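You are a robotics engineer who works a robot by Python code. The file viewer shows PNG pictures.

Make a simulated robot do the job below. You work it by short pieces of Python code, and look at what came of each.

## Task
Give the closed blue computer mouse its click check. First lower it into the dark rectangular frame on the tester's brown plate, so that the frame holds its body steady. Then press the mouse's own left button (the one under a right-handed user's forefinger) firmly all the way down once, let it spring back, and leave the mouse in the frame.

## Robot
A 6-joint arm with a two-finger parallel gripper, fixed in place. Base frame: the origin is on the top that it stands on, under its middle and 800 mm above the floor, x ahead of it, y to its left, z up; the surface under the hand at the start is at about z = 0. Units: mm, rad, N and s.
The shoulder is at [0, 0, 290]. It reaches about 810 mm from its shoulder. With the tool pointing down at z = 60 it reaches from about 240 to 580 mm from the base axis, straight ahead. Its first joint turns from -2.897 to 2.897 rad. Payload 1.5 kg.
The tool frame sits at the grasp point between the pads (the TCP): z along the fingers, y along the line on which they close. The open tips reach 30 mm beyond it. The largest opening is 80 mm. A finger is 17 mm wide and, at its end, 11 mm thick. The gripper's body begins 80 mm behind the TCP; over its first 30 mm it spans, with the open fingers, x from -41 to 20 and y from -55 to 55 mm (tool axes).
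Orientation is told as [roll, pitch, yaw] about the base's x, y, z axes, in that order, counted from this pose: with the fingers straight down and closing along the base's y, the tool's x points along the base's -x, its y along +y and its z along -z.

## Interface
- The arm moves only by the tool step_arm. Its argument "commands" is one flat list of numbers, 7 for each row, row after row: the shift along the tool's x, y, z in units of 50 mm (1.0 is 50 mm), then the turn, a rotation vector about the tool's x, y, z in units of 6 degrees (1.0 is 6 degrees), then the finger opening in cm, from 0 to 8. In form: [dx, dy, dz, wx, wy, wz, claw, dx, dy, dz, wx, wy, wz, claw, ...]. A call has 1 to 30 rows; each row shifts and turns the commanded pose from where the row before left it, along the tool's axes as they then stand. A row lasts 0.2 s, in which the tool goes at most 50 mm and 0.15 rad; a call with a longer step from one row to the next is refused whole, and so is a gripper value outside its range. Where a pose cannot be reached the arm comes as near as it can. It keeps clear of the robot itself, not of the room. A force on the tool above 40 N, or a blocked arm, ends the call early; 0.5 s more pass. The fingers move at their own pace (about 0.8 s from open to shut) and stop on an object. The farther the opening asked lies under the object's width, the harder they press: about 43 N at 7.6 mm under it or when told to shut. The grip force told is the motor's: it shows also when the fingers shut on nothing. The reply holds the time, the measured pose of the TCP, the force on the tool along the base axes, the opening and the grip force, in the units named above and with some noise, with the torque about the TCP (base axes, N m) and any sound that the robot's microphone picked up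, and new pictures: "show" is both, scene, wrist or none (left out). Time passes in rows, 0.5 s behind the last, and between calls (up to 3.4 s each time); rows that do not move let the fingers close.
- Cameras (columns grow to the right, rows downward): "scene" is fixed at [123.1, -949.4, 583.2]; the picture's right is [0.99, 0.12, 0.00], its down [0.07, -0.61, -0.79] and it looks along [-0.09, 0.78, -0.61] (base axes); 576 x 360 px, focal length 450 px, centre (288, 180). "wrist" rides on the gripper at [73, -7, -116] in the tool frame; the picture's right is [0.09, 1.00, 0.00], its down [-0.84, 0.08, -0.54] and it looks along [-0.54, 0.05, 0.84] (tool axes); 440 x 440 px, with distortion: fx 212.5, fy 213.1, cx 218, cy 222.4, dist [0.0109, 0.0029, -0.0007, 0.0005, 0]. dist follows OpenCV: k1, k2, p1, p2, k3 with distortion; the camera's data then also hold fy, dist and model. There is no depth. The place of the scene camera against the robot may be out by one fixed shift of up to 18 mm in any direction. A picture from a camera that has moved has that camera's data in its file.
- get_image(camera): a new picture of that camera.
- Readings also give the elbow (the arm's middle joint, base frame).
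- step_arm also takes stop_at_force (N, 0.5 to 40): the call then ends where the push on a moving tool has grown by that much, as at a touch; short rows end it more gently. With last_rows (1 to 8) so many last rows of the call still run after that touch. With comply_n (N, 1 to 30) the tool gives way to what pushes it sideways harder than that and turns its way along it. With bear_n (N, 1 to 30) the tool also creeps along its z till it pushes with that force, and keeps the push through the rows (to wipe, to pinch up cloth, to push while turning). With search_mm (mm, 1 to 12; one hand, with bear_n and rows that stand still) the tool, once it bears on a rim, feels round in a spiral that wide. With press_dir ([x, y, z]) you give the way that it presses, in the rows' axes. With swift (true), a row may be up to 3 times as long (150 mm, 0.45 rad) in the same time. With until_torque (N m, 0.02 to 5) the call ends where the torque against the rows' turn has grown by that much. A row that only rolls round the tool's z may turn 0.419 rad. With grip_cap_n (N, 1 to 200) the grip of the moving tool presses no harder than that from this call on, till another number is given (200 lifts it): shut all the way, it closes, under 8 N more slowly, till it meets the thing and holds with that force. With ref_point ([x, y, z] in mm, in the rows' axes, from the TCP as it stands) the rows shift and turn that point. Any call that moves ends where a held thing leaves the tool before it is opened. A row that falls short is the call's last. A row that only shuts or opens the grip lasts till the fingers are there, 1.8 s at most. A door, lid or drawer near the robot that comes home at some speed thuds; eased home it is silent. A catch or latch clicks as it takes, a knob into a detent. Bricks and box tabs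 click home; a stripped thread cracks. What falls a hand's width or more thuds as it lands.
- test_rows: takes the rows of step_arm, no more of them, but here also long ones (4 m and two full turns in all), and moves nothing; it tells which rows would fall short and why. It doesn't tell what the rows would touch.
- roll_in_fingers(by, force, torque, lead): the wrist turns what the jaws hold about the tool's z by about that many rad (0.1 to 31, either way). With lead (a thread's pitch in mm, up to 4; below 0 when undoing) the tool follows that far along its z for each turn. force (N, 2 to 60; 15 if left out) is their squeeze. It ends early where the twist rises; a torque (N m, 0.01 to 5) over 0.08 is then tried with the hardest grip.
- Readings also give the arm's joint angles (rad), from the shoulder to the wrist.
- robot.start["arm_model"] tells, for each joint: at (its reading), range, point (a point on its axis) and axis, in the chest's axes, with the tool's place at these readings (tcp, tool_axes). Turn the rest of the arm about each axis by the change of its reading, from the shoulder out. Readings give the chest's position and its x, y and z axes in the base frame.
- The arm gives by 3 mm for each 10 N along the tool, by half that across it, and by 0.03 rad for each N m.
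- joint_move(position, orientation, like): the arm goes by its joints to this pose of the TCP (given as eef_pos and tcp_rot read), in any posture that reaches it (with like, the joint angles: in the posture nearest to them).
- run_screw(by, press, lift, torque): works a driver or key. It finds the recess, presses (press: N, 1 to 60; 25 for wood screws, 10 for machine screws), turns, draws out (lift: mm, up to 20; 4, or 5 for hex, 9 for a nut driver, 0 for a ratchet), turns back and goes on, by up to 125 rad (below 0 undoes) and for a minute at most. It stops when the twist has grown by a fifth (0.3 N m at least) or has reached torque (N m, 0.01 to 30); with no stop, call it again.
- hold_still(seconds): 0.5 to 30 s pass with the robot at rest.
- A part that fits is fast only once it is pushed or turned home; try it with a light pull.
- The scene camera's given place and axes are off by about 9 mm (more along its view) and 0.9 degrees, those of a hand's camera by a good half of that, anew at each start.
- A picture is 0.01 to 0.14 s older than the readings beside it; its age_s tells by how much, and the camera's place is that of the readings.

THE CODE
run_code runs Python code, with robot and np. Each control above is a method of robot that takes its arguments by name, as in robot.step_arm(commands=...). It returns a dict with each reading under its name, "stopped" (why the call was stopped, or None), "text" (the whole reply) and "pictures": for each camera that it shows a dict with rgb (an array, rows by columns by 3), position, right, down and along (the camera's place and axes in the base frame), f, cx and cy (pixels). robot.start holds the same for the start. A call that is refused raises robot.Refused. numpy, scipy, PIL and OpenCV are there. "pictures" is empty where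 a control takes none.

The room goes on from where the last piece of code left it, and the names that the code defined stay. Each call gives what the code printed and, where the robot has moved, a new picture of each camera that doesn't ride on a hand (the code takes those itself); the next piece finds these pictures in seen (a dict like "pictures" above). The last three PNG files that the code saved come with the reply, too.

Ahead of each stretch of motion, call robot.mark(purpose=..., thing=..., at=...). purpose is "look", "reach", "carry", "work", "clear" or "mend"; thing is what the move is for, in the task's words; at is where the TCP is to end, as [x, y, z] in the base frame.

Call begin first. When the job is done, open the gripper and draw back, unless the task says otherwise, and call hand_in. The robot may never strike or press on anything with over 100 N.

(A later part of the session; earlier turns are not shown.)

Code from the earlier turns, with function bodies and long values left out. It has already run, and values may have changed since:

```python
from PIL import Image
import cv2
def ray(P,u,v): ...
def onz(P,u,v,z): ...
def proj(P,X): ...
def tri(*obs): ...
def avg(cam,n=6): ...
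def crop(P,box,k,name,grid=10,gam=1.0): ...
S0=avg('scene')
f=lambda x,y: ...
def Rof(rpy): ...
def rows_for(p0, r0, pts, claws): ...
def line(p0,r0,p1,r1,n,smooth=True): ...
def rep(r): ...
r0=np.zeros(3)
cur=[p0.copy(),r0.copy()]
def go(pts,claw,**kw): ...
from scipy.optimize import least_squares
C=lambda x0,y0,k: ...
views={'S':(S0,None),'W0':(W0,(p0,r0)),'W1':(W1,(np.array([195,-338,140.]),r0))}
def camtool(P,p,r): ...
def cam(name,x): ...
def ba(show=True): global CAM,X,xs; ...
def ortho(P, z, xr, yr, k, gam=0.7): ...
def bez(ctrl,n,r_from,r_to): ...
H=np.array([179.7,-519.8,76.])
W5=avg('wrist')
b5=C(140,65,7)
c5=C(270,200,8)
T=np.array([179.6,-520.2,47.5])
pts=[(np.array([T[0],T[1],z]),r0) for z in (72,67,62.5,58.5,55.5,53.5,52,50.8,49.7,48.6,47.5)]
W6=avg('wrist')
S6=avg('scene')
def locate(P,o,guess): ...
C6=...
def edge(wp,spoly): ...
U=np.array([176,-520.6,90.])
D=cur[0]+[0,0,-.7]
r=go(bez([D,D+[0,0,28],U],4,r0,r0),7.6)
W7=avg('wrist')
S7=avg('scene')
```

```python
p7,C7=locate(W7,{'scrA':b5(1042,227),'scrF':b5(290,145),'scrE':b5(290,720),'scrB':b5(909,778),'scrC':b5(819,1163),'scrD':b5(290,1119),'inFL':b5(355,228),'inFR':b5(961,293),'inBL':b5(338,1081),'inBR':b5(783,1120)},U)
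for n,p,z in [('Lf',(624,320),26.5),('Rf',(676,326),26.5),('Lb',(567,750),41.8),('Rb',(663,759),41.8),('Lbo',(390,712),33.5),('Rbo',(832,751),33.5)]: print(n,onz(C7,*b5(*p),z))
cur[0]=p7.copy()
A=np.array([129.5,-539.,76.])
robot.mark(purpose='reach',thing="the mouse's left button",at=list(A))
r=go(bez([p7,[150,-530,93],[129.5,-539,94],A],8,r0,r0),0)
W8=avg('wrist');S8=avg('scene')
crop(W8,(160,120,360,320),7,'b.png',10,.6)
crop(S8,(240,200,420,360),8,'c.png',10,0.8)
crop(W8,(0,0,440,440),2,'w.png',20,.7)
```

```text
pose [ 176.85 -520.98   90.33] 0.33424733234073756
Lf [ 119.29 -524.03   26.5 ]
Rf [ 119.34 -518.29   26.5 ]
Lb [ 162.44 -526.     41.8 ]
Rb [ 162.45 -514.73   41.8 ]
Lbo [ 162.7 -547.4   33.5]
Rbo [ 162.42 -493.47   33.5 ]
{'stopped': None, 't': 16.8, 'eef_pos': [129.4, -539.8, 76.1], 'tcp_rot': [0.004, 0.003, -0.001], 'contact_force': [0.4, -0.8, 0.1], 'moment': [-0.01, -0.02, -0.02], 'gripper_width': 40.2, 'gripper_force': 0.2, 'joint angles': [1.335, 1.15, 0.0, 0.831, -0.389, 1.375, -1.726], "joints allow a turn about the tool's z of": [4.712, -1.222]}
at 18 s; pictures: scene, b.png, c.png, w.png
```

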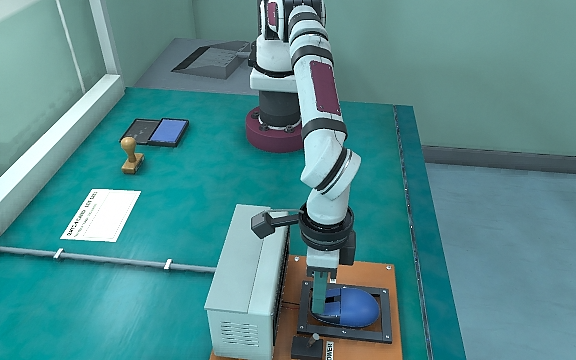

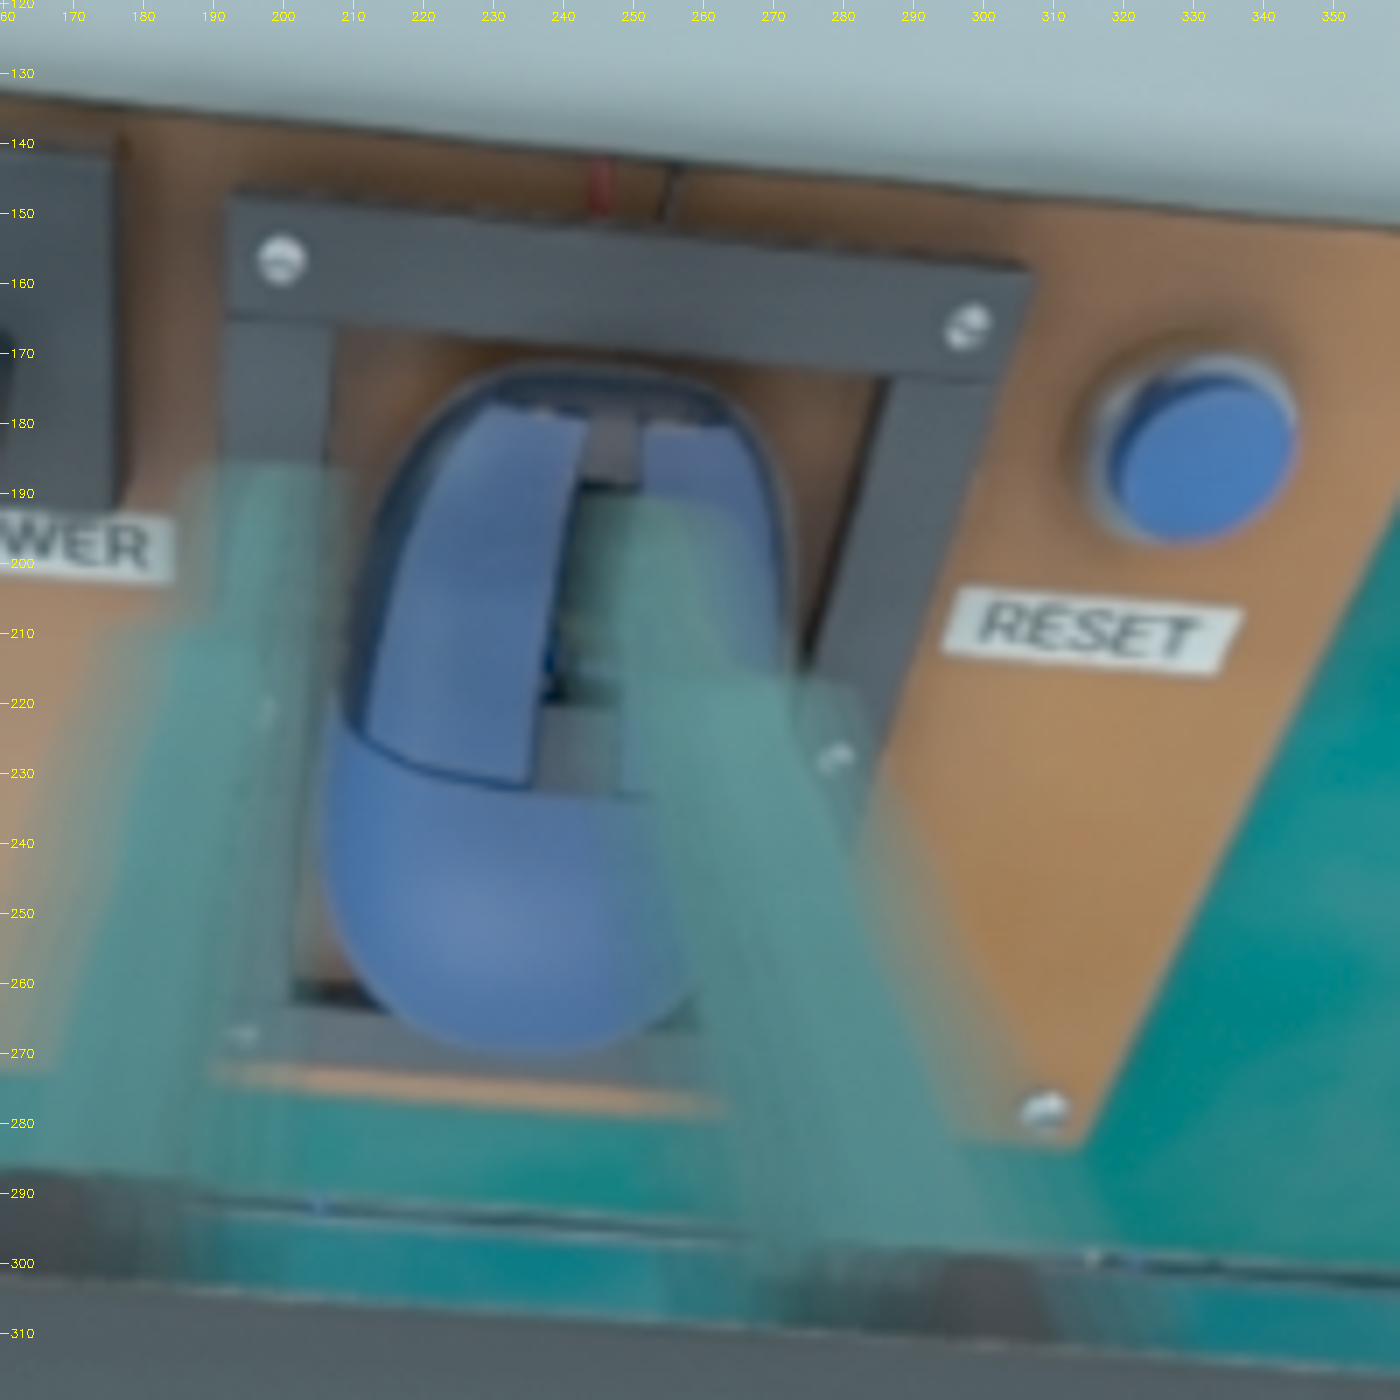

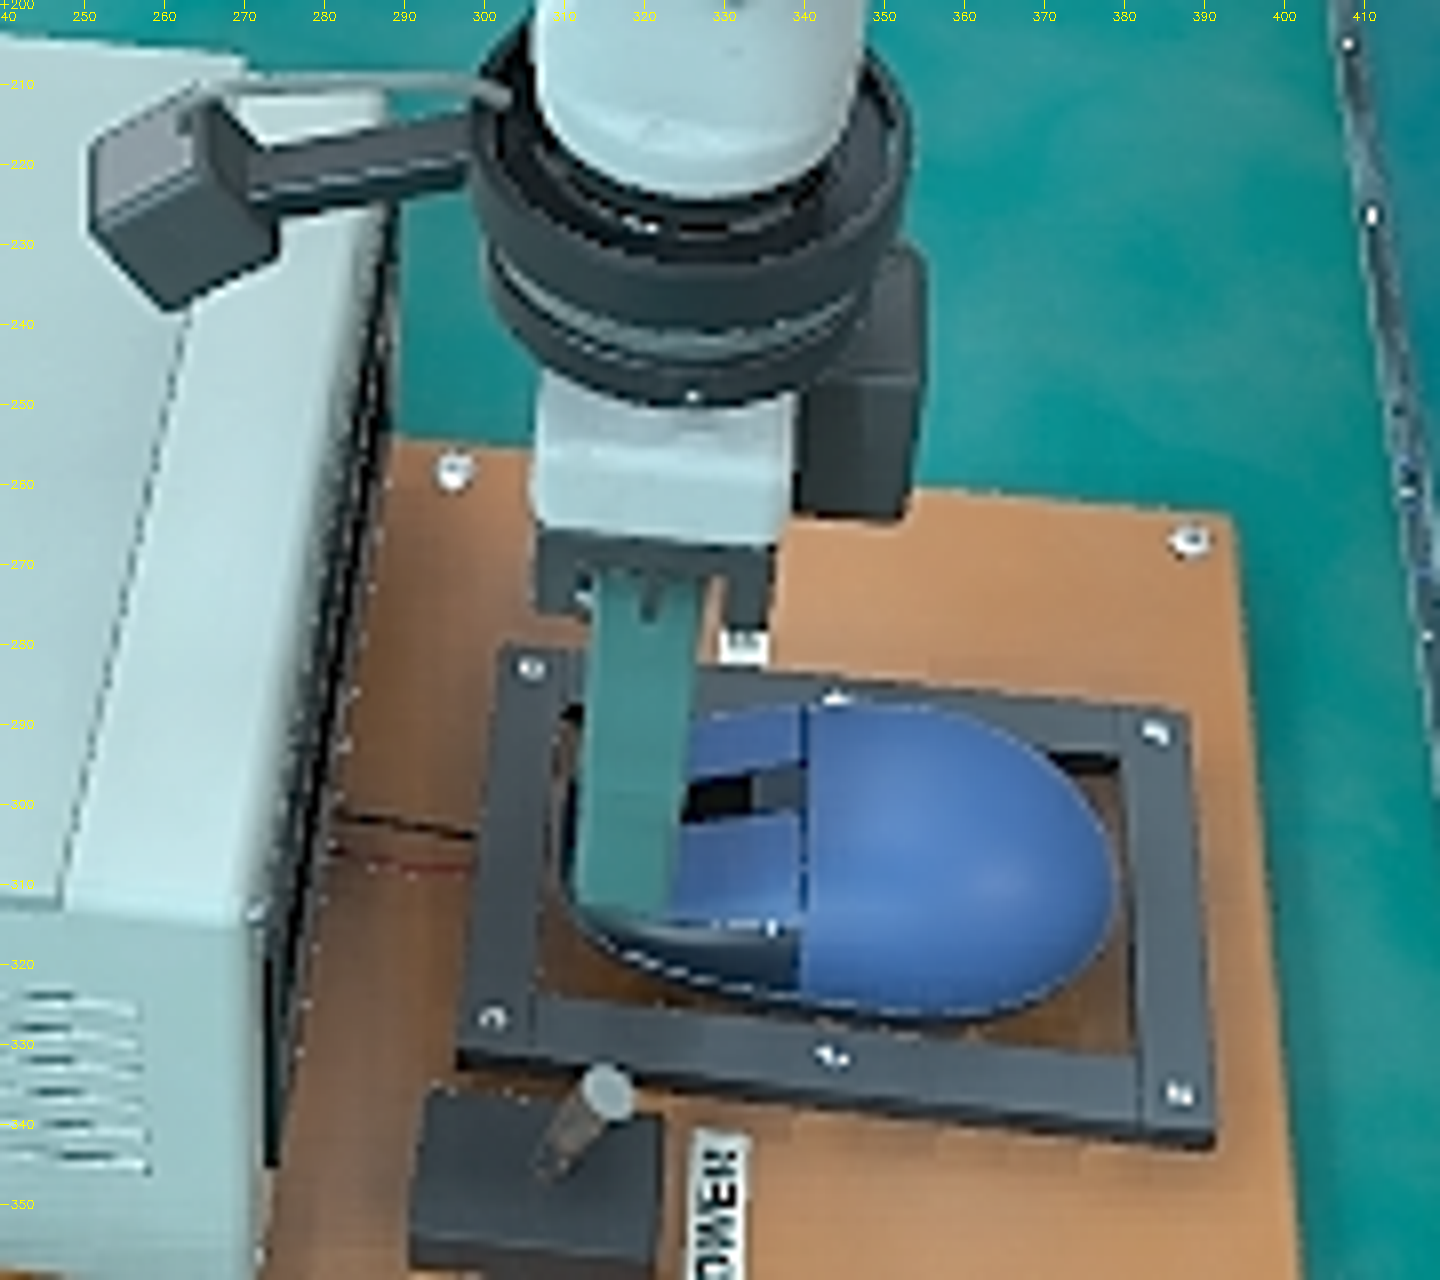

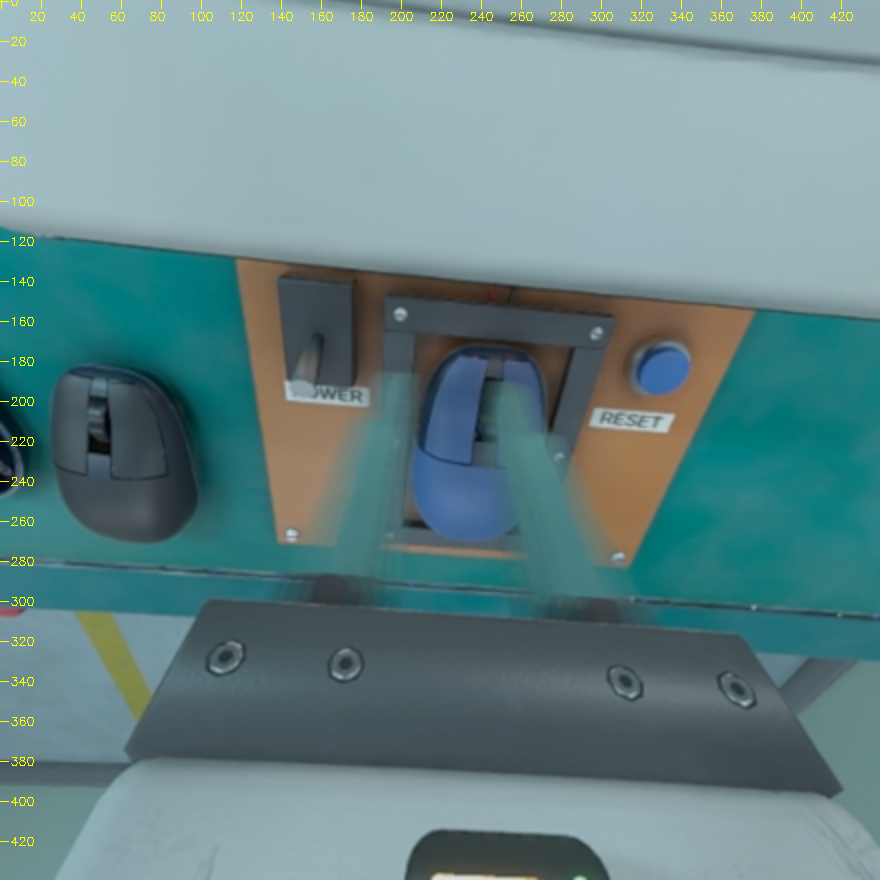

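```python
W8=avg('wrist');S8=avg('scene')
b8=C(160,120,7)
p8,C8=locate(W8,{'scrA':b8(968,326),'scrF':b8(282,260),'inFL':b8(332,324),'inFR':b8(891,377),'pscr2':b8(1045,1112),'lab1':b8(1244,609),'lab2':b8(1217,676),'outFR':b8(1036,272)},A)
im=crop(W8,(160,120,360,320),7,'b.png',10,.6)
for z,col in ((p8[2]-30,(255,255,0)),(31.5,(255,0,0))):
    q=proj(C8,np.array([[p8[0]+sx*8.5,p8[1]+sy*11,z] for sx,sy in ((-1,-1),(-1,1),(1,1),(1,-1))]))
    cv2.polylines(im,[((q-[160,120]+.5)*7).astype(np.int32)],True,col,1)
Image.fromarray(im).save('b.png')
crop(S8,(280,260,400,360),10,'c.png',10,0.8)
```

```text
pose [ 128.84 -538.46   75.58] 0.35169549612334094
at 18 s; pictures: b.png, c.png
```

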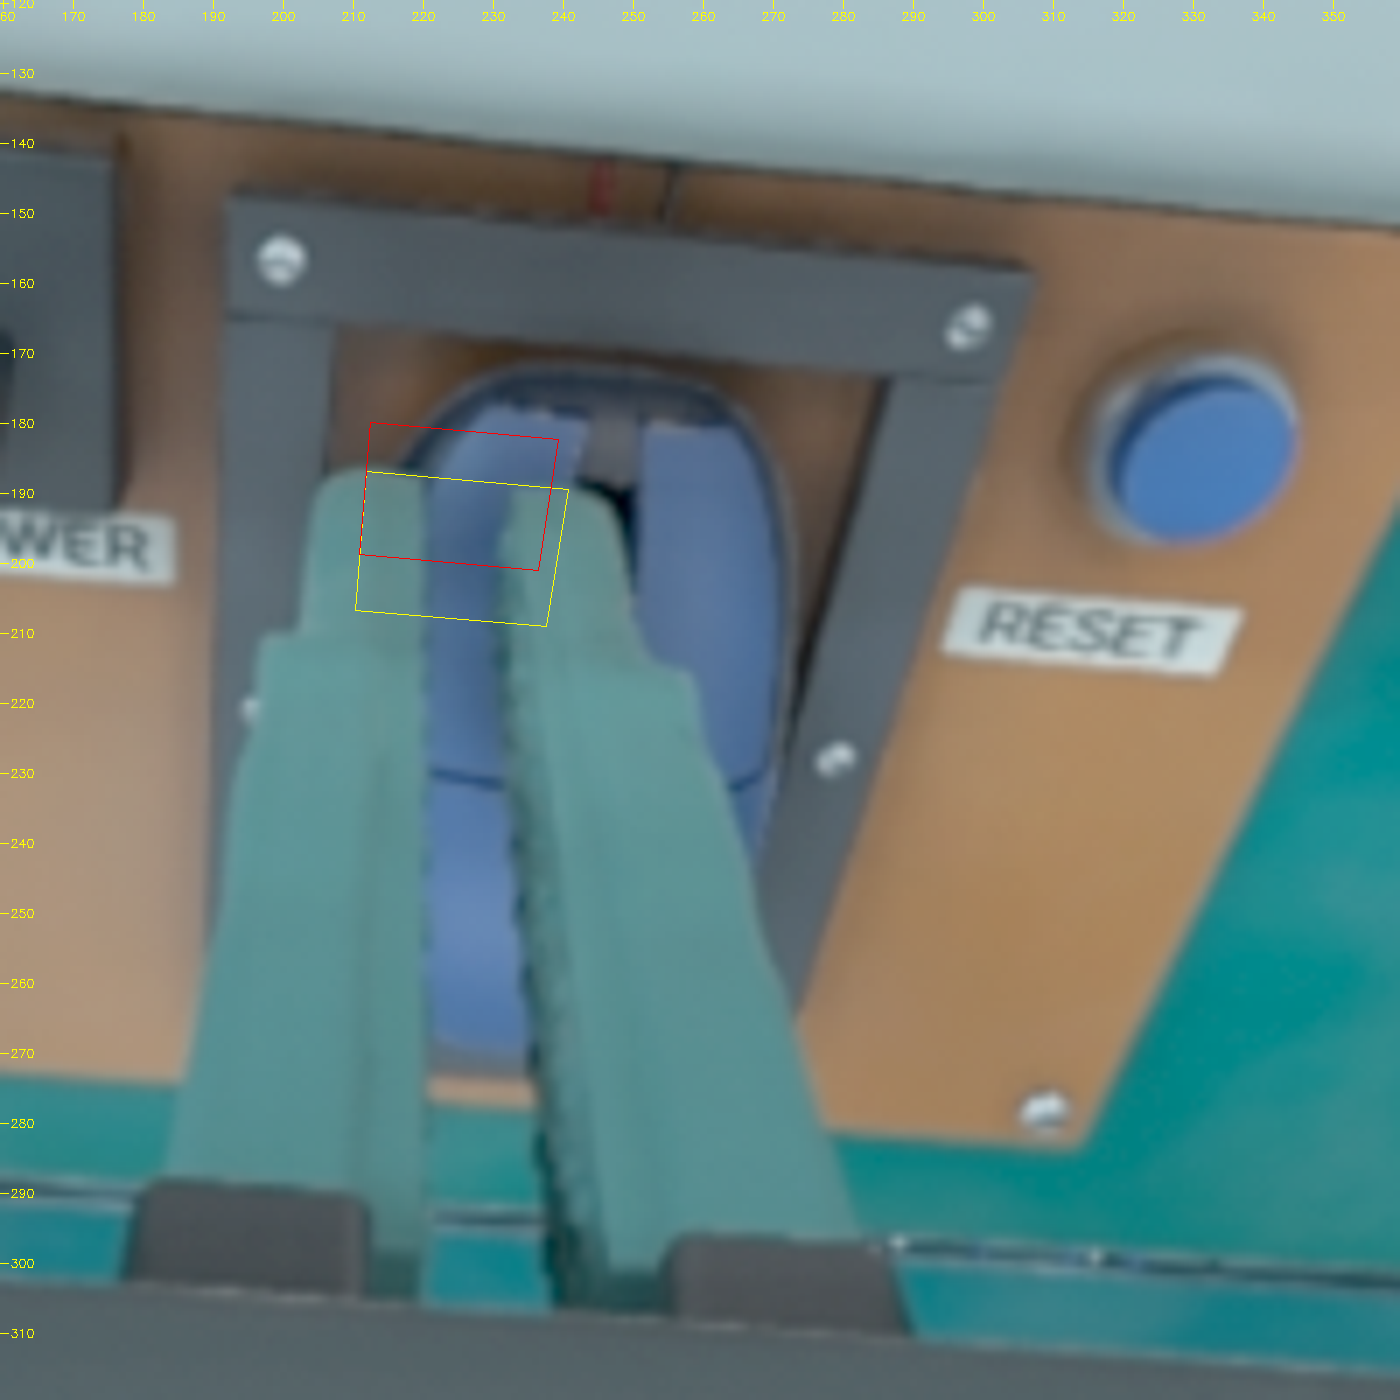

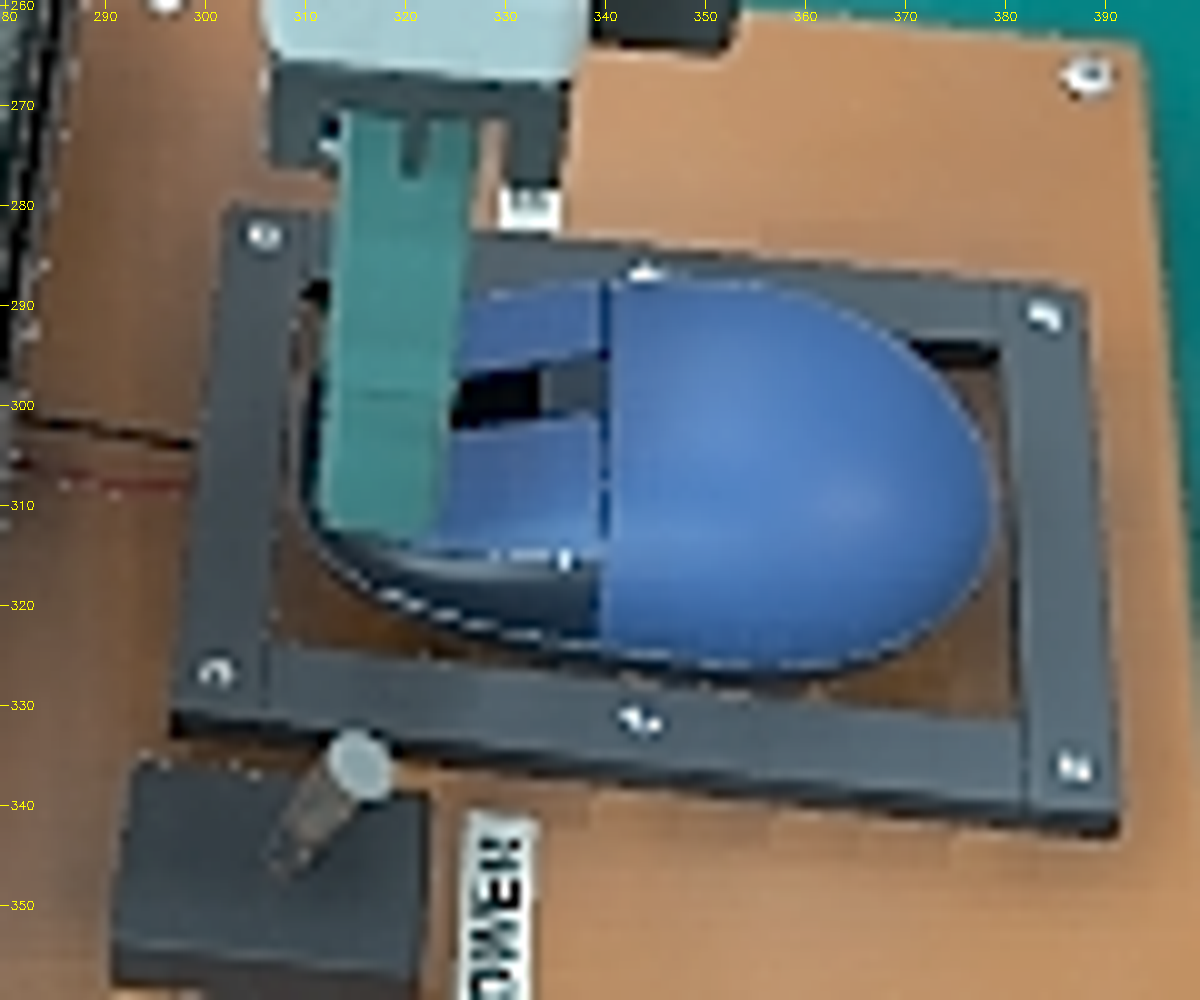

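```python
cur[0]=p8.copy()
A2=np.array([129.0,-540.,67.5])
robot.mark(purpose='reach',thing="the mouse's left button",at=list(A2))
r=go(line(p8,r0,A2,r0,3),0,grip_cap_n=200)
W9=avg('wrist');S9=avg('scene')
im=crop(W9,(160,120,360,320),7,'b.png',10,.6)
crop(S9,(280,260,400,360),10,'c.png',10,0.8)
```

```text
{'stopped': None, 't': 19.3, 'eef_pos': [128.3, -540.1, 67.2], 'tcp_rot': [0.004, 0.003, -0.001], 'contact_force': [0.0, 0.1, 0.1], 'moment': [0.0, 0.01, -0.01], 'gripper_width': 0.5, 'gripper_force': 0.1, 'joint angles': [1.337, 1.169, 0.0, 0.82, -0.386, 1.365, -1.723], "joints allow a turn about the tool's z of": [4.712, -1.222]}
at 19 s; pictures: scene, b.png, c.png
```

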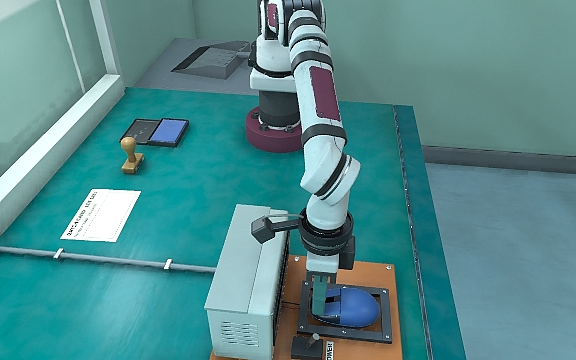

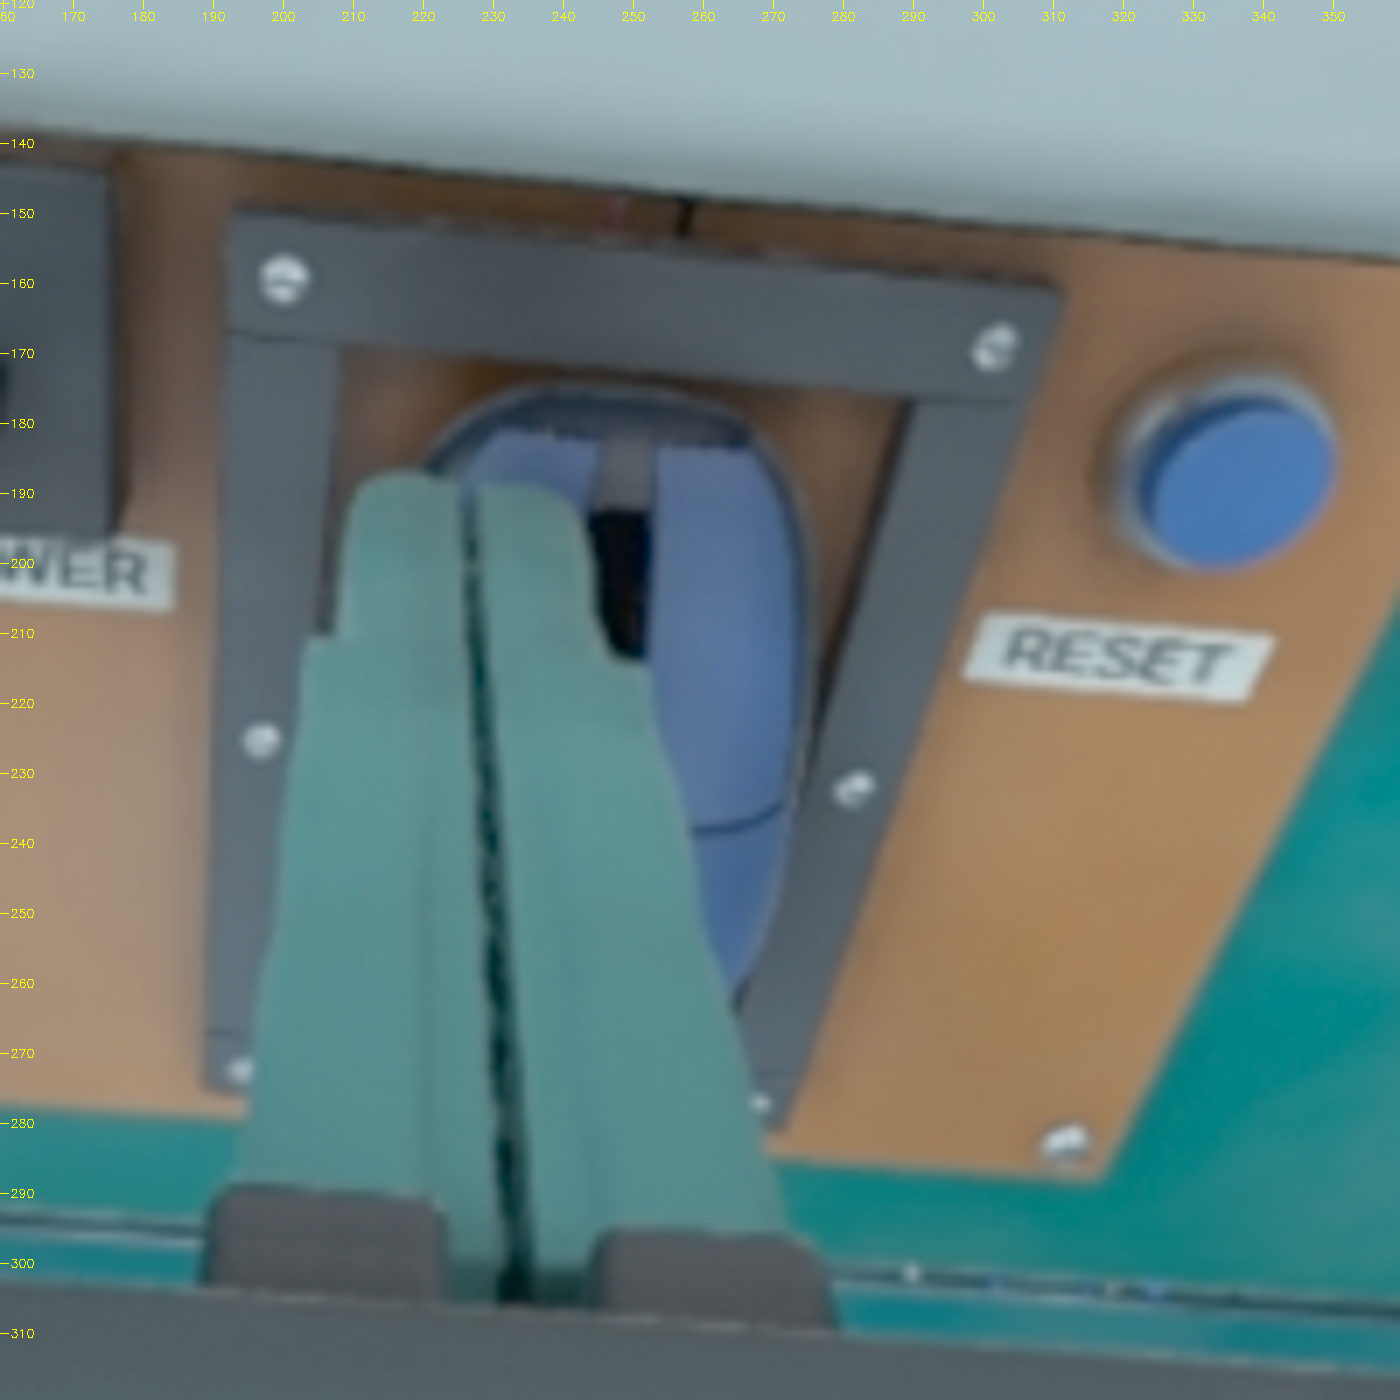

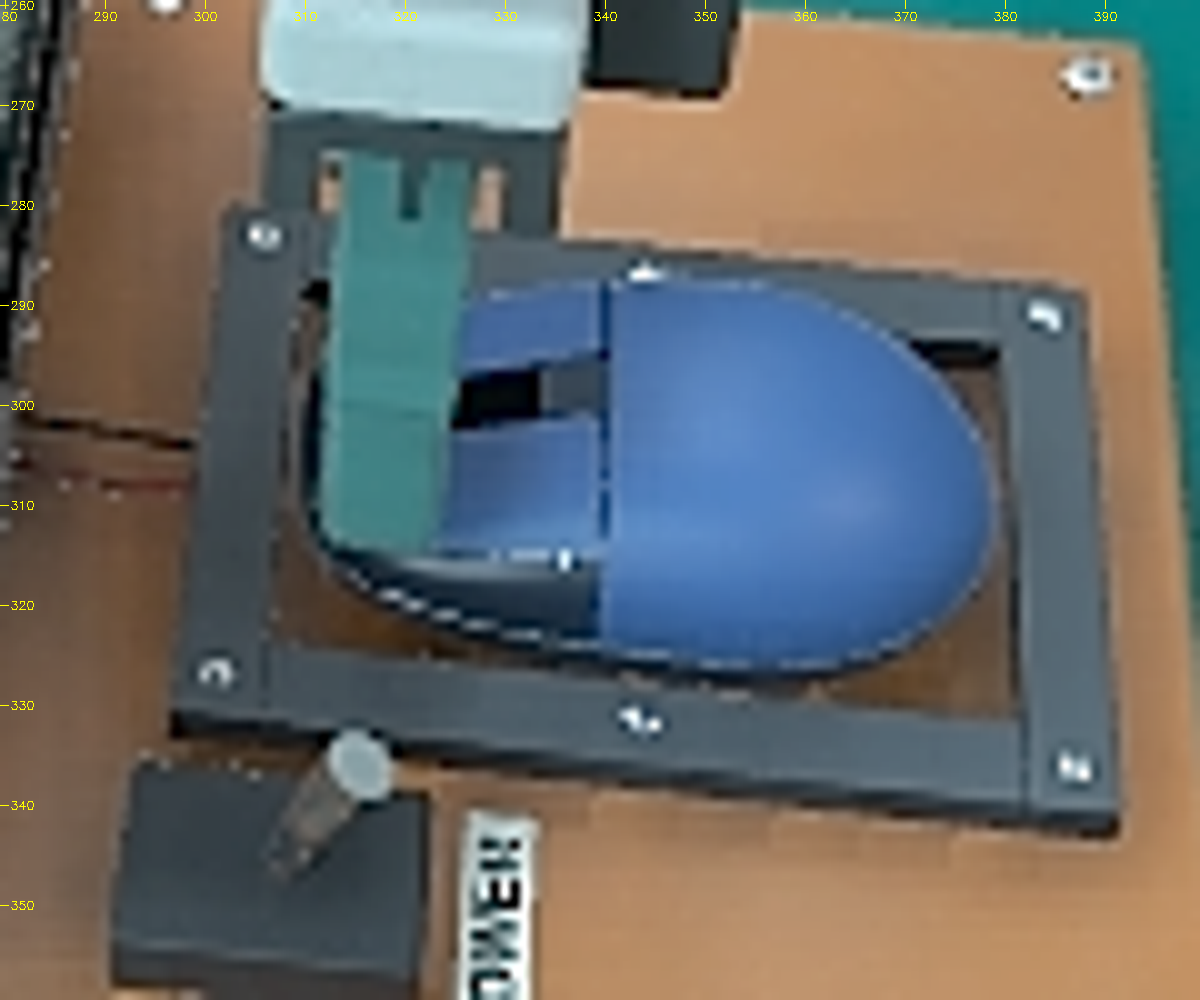

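```python
robot.mark(purpose='work',thing="the mouse's left button",at=[129.3,-540,59.5])
pts=[(np.array([129.3,-540,z]),r0) for z in (65.5,63.3,61.5,60,58.8,58,58,58)]
r=go(pts,0,stop_at_force=16);print(r['text'])
W10=avg('wrist',2);S10=avg('scene',2)
im=crop(W10,(160,120,360,320),7,'b.png',10,.6)
crop(S10,(280,260,400,360),10,'c.png',10,0.8)
```

```text
{'stopped': None, 't': 21.0, 'eef_pos': [129.3, -539.9, 62.9], 'tcp_rot': [0.006, 0.0, 0.0], 'contact_force': [-0.2, 0.0, 8.5], 'mean force': [-0.2, 0.79, 9.24], 'moment': [0.1, -0.07, 0.02], 'gripper_width': 0.6, 'gripper_force': 0.6, 'joint angles': [1.337, 1.185, 0.0, 0.808, -0.382, 1.36, -1.723], "joints allow a turn about the tool's z of": [4.712, -1.222], 'heard': 'click, click'}
t: 21.0
eef_pos: [129.3, -539.9, 62.9]
tcp_rot: [0.006, 0.0, 0.0]
contact_force: [-0.2, 0.0, 8.5]
mean force: [-0.2, 0.79, 9.24]
moment: [0.1, -0.07, 0.02]
gripper_width: 0.6
gripper_force: 0.6
joint angles: [1.337, 1.185, 0.0, 0.808, -0.382, 1.36, -1.723]
elbow: [66.2, -280.6, 374.2]
joints allow a turn about the tool's z of: [4.712, -1.222]
chest position: [-0.7, -0.7, 290.5]
chest axes: [[1.0, 0.0, 0.0], [0.0, 1.0, -0.0002], [0.0, 0.0002, 1.0]]
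heard: click, click
at 21 s; pictures: scene, b.png, c.png
```

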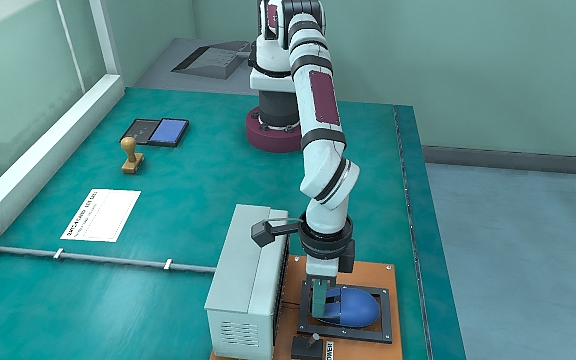

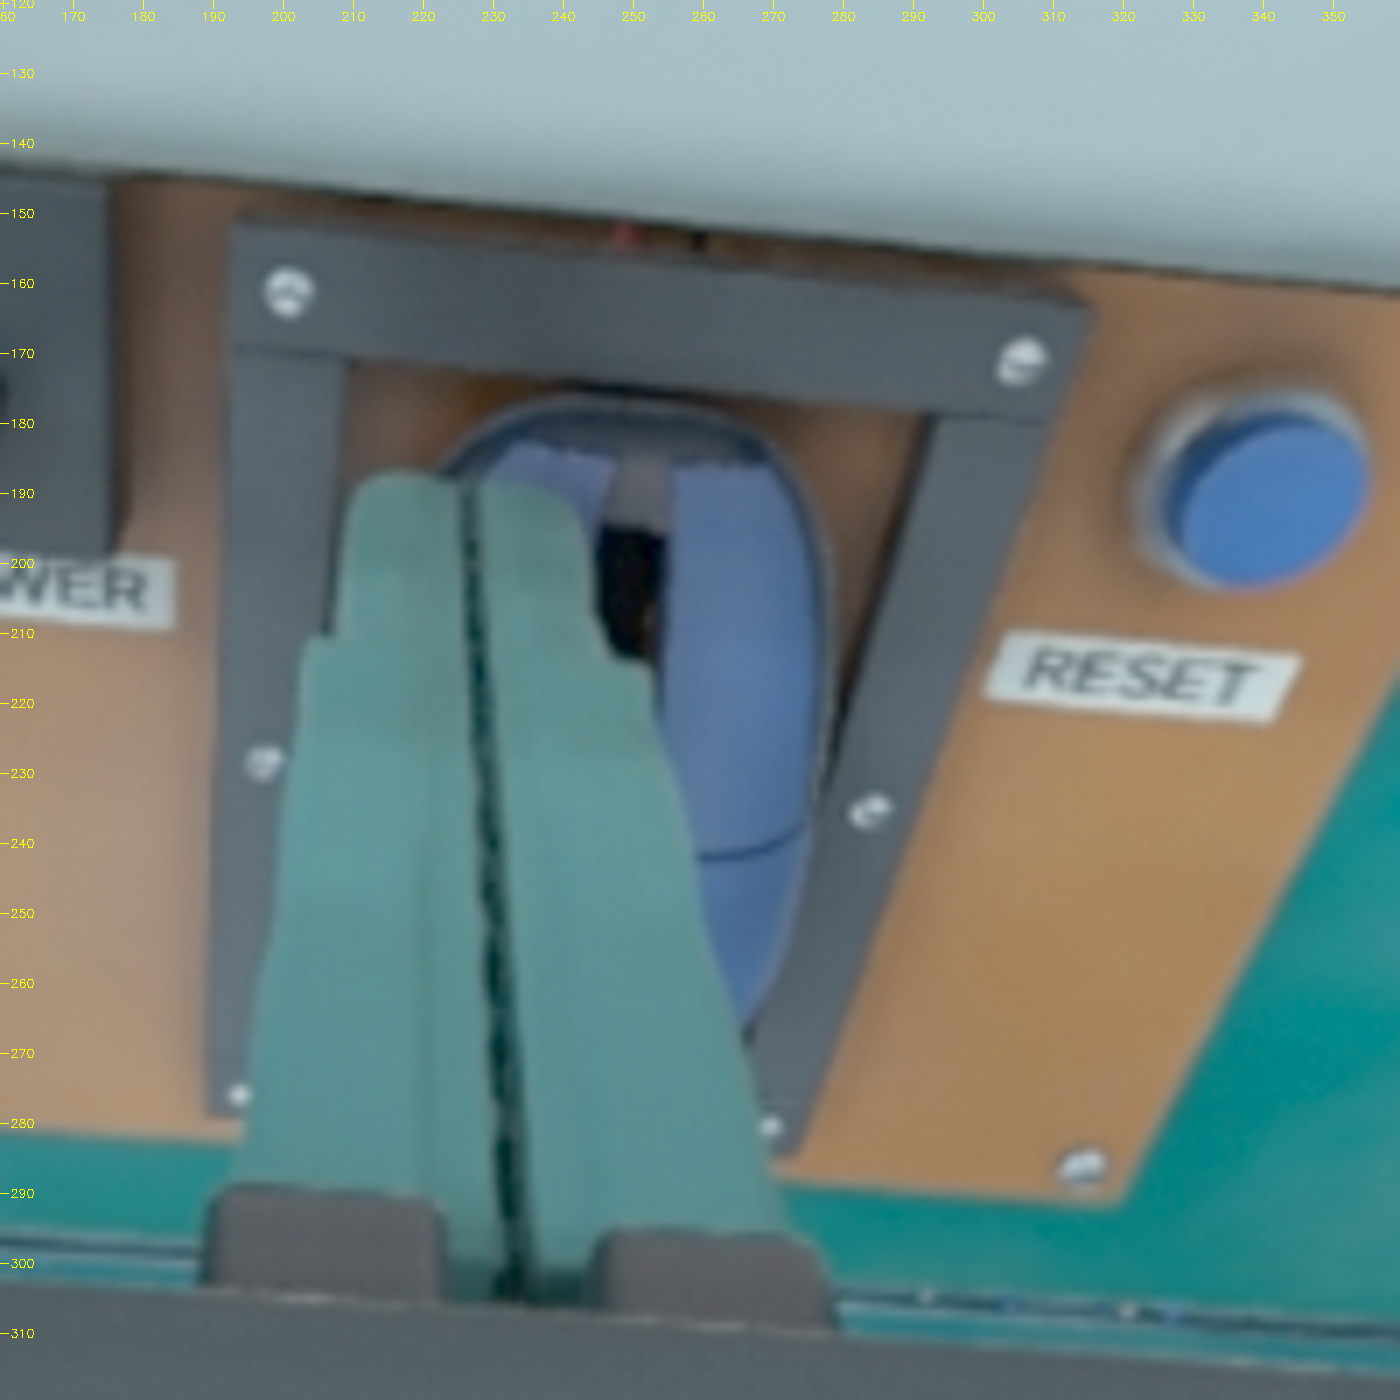

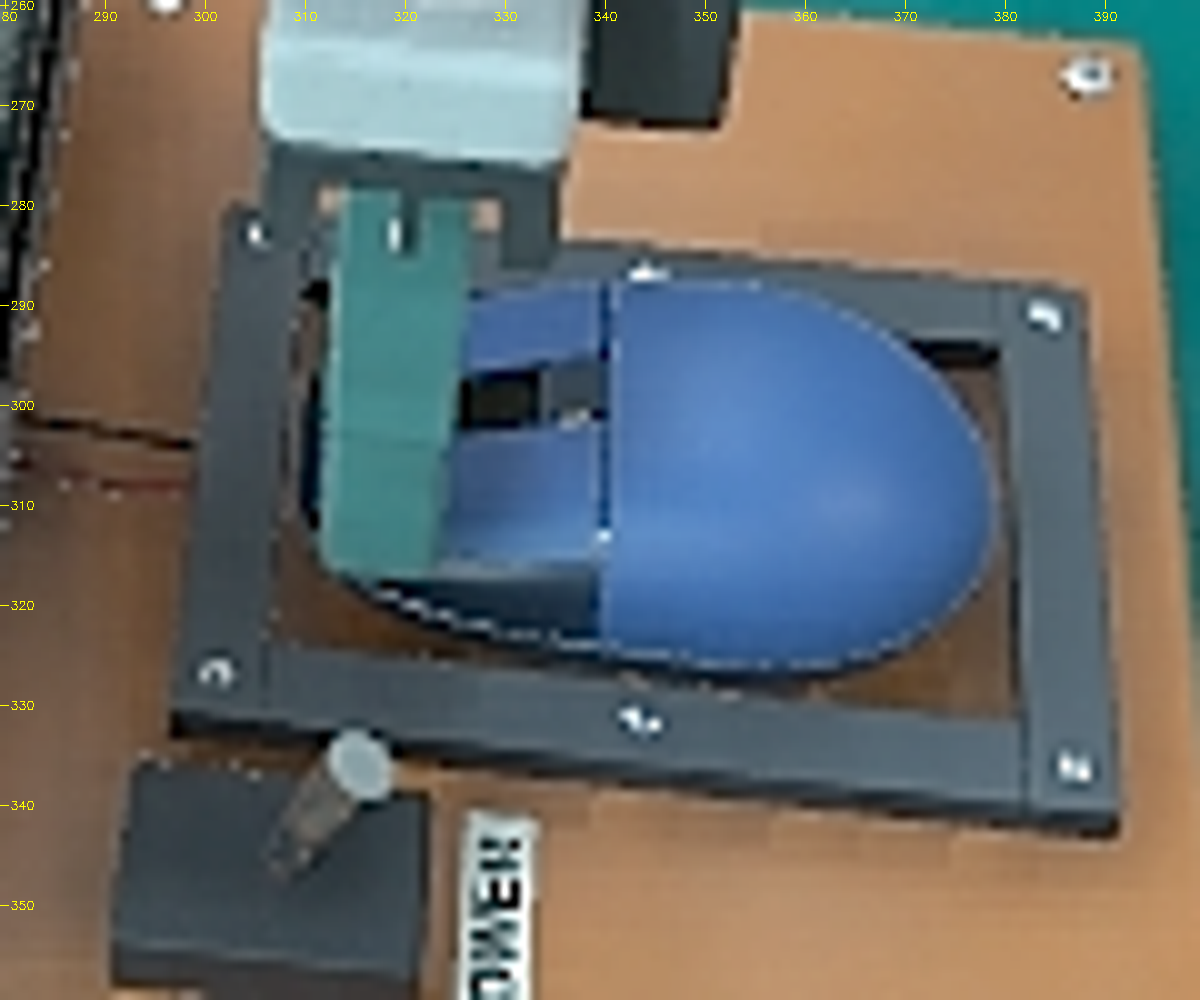

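```python
E=np.array([165,-522,170.])
robot.mark(purpose='clear',thing="the mouse's left button",at=list(E))
pts=bez([cur[0],cur[0]+[0,0,45],cur[0]+[0,0,70],E],8,r0,r0)
r=go(pts,[0 if p[2]<115 else 8 for p,_ in pts]);print(r['text'])
W11=avg('wrist');S11=avg('scene')
crop(W11,(0,0,440,440),3,'b.png',20,.7)
crop(S11,(280,260,400,360),10,'c.png',10,0.8)
Image.fromarray(np.vstack([S0['rgb'],S11['rgb']])).resize((1152,1440),Image.LANCZOS).save('a.png')
```

```text
{'stopped': None, 't': 23.0, 'eef_pos': [165.0, -522.3, 169.5], 'tcp_rot': [-0.004, 0.001, -0.001], 'contact_force': [0.2, 0.6, 0.0], 'moment': [0.06, -0.05, 0.0], 'gripper_width': 79.9, 'gripper_force': 0.1, 'joint angles': [1.264, 0.99, 0.0, 0.812, -0.475, 1.595, -1.737], "joints allow a turn about the tool's z of": [4.712, -1.222]}
t: 23.0
eef_pos: [165.0, -522.3, 169.5]
tcp_rot: [-0.004, 0.001, -0.001]
contact_force: [0.2, 0.6, 0.0]
moment: [0.06, -0.05, 0.0]
gripper_width: 79.9
gripper_force: 0.1
joint angles: [1.264, 0.99, 0.0, 0.812, -0.475, 1.595, -1.737]
elbow: [82.3, -257.1, 433.2]
joints allow a turn about the tool's z of: [4.712, -1.222]
chest position: [-0.7, -0.7, 290.5]
chest axes: [[1.0, 0.0, 0.0], [0.0, 1.0, 0.0], [0.0, 0.0, 1.0]]
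at 23 s; pictures: scene, b.png, c.png, a.png
```

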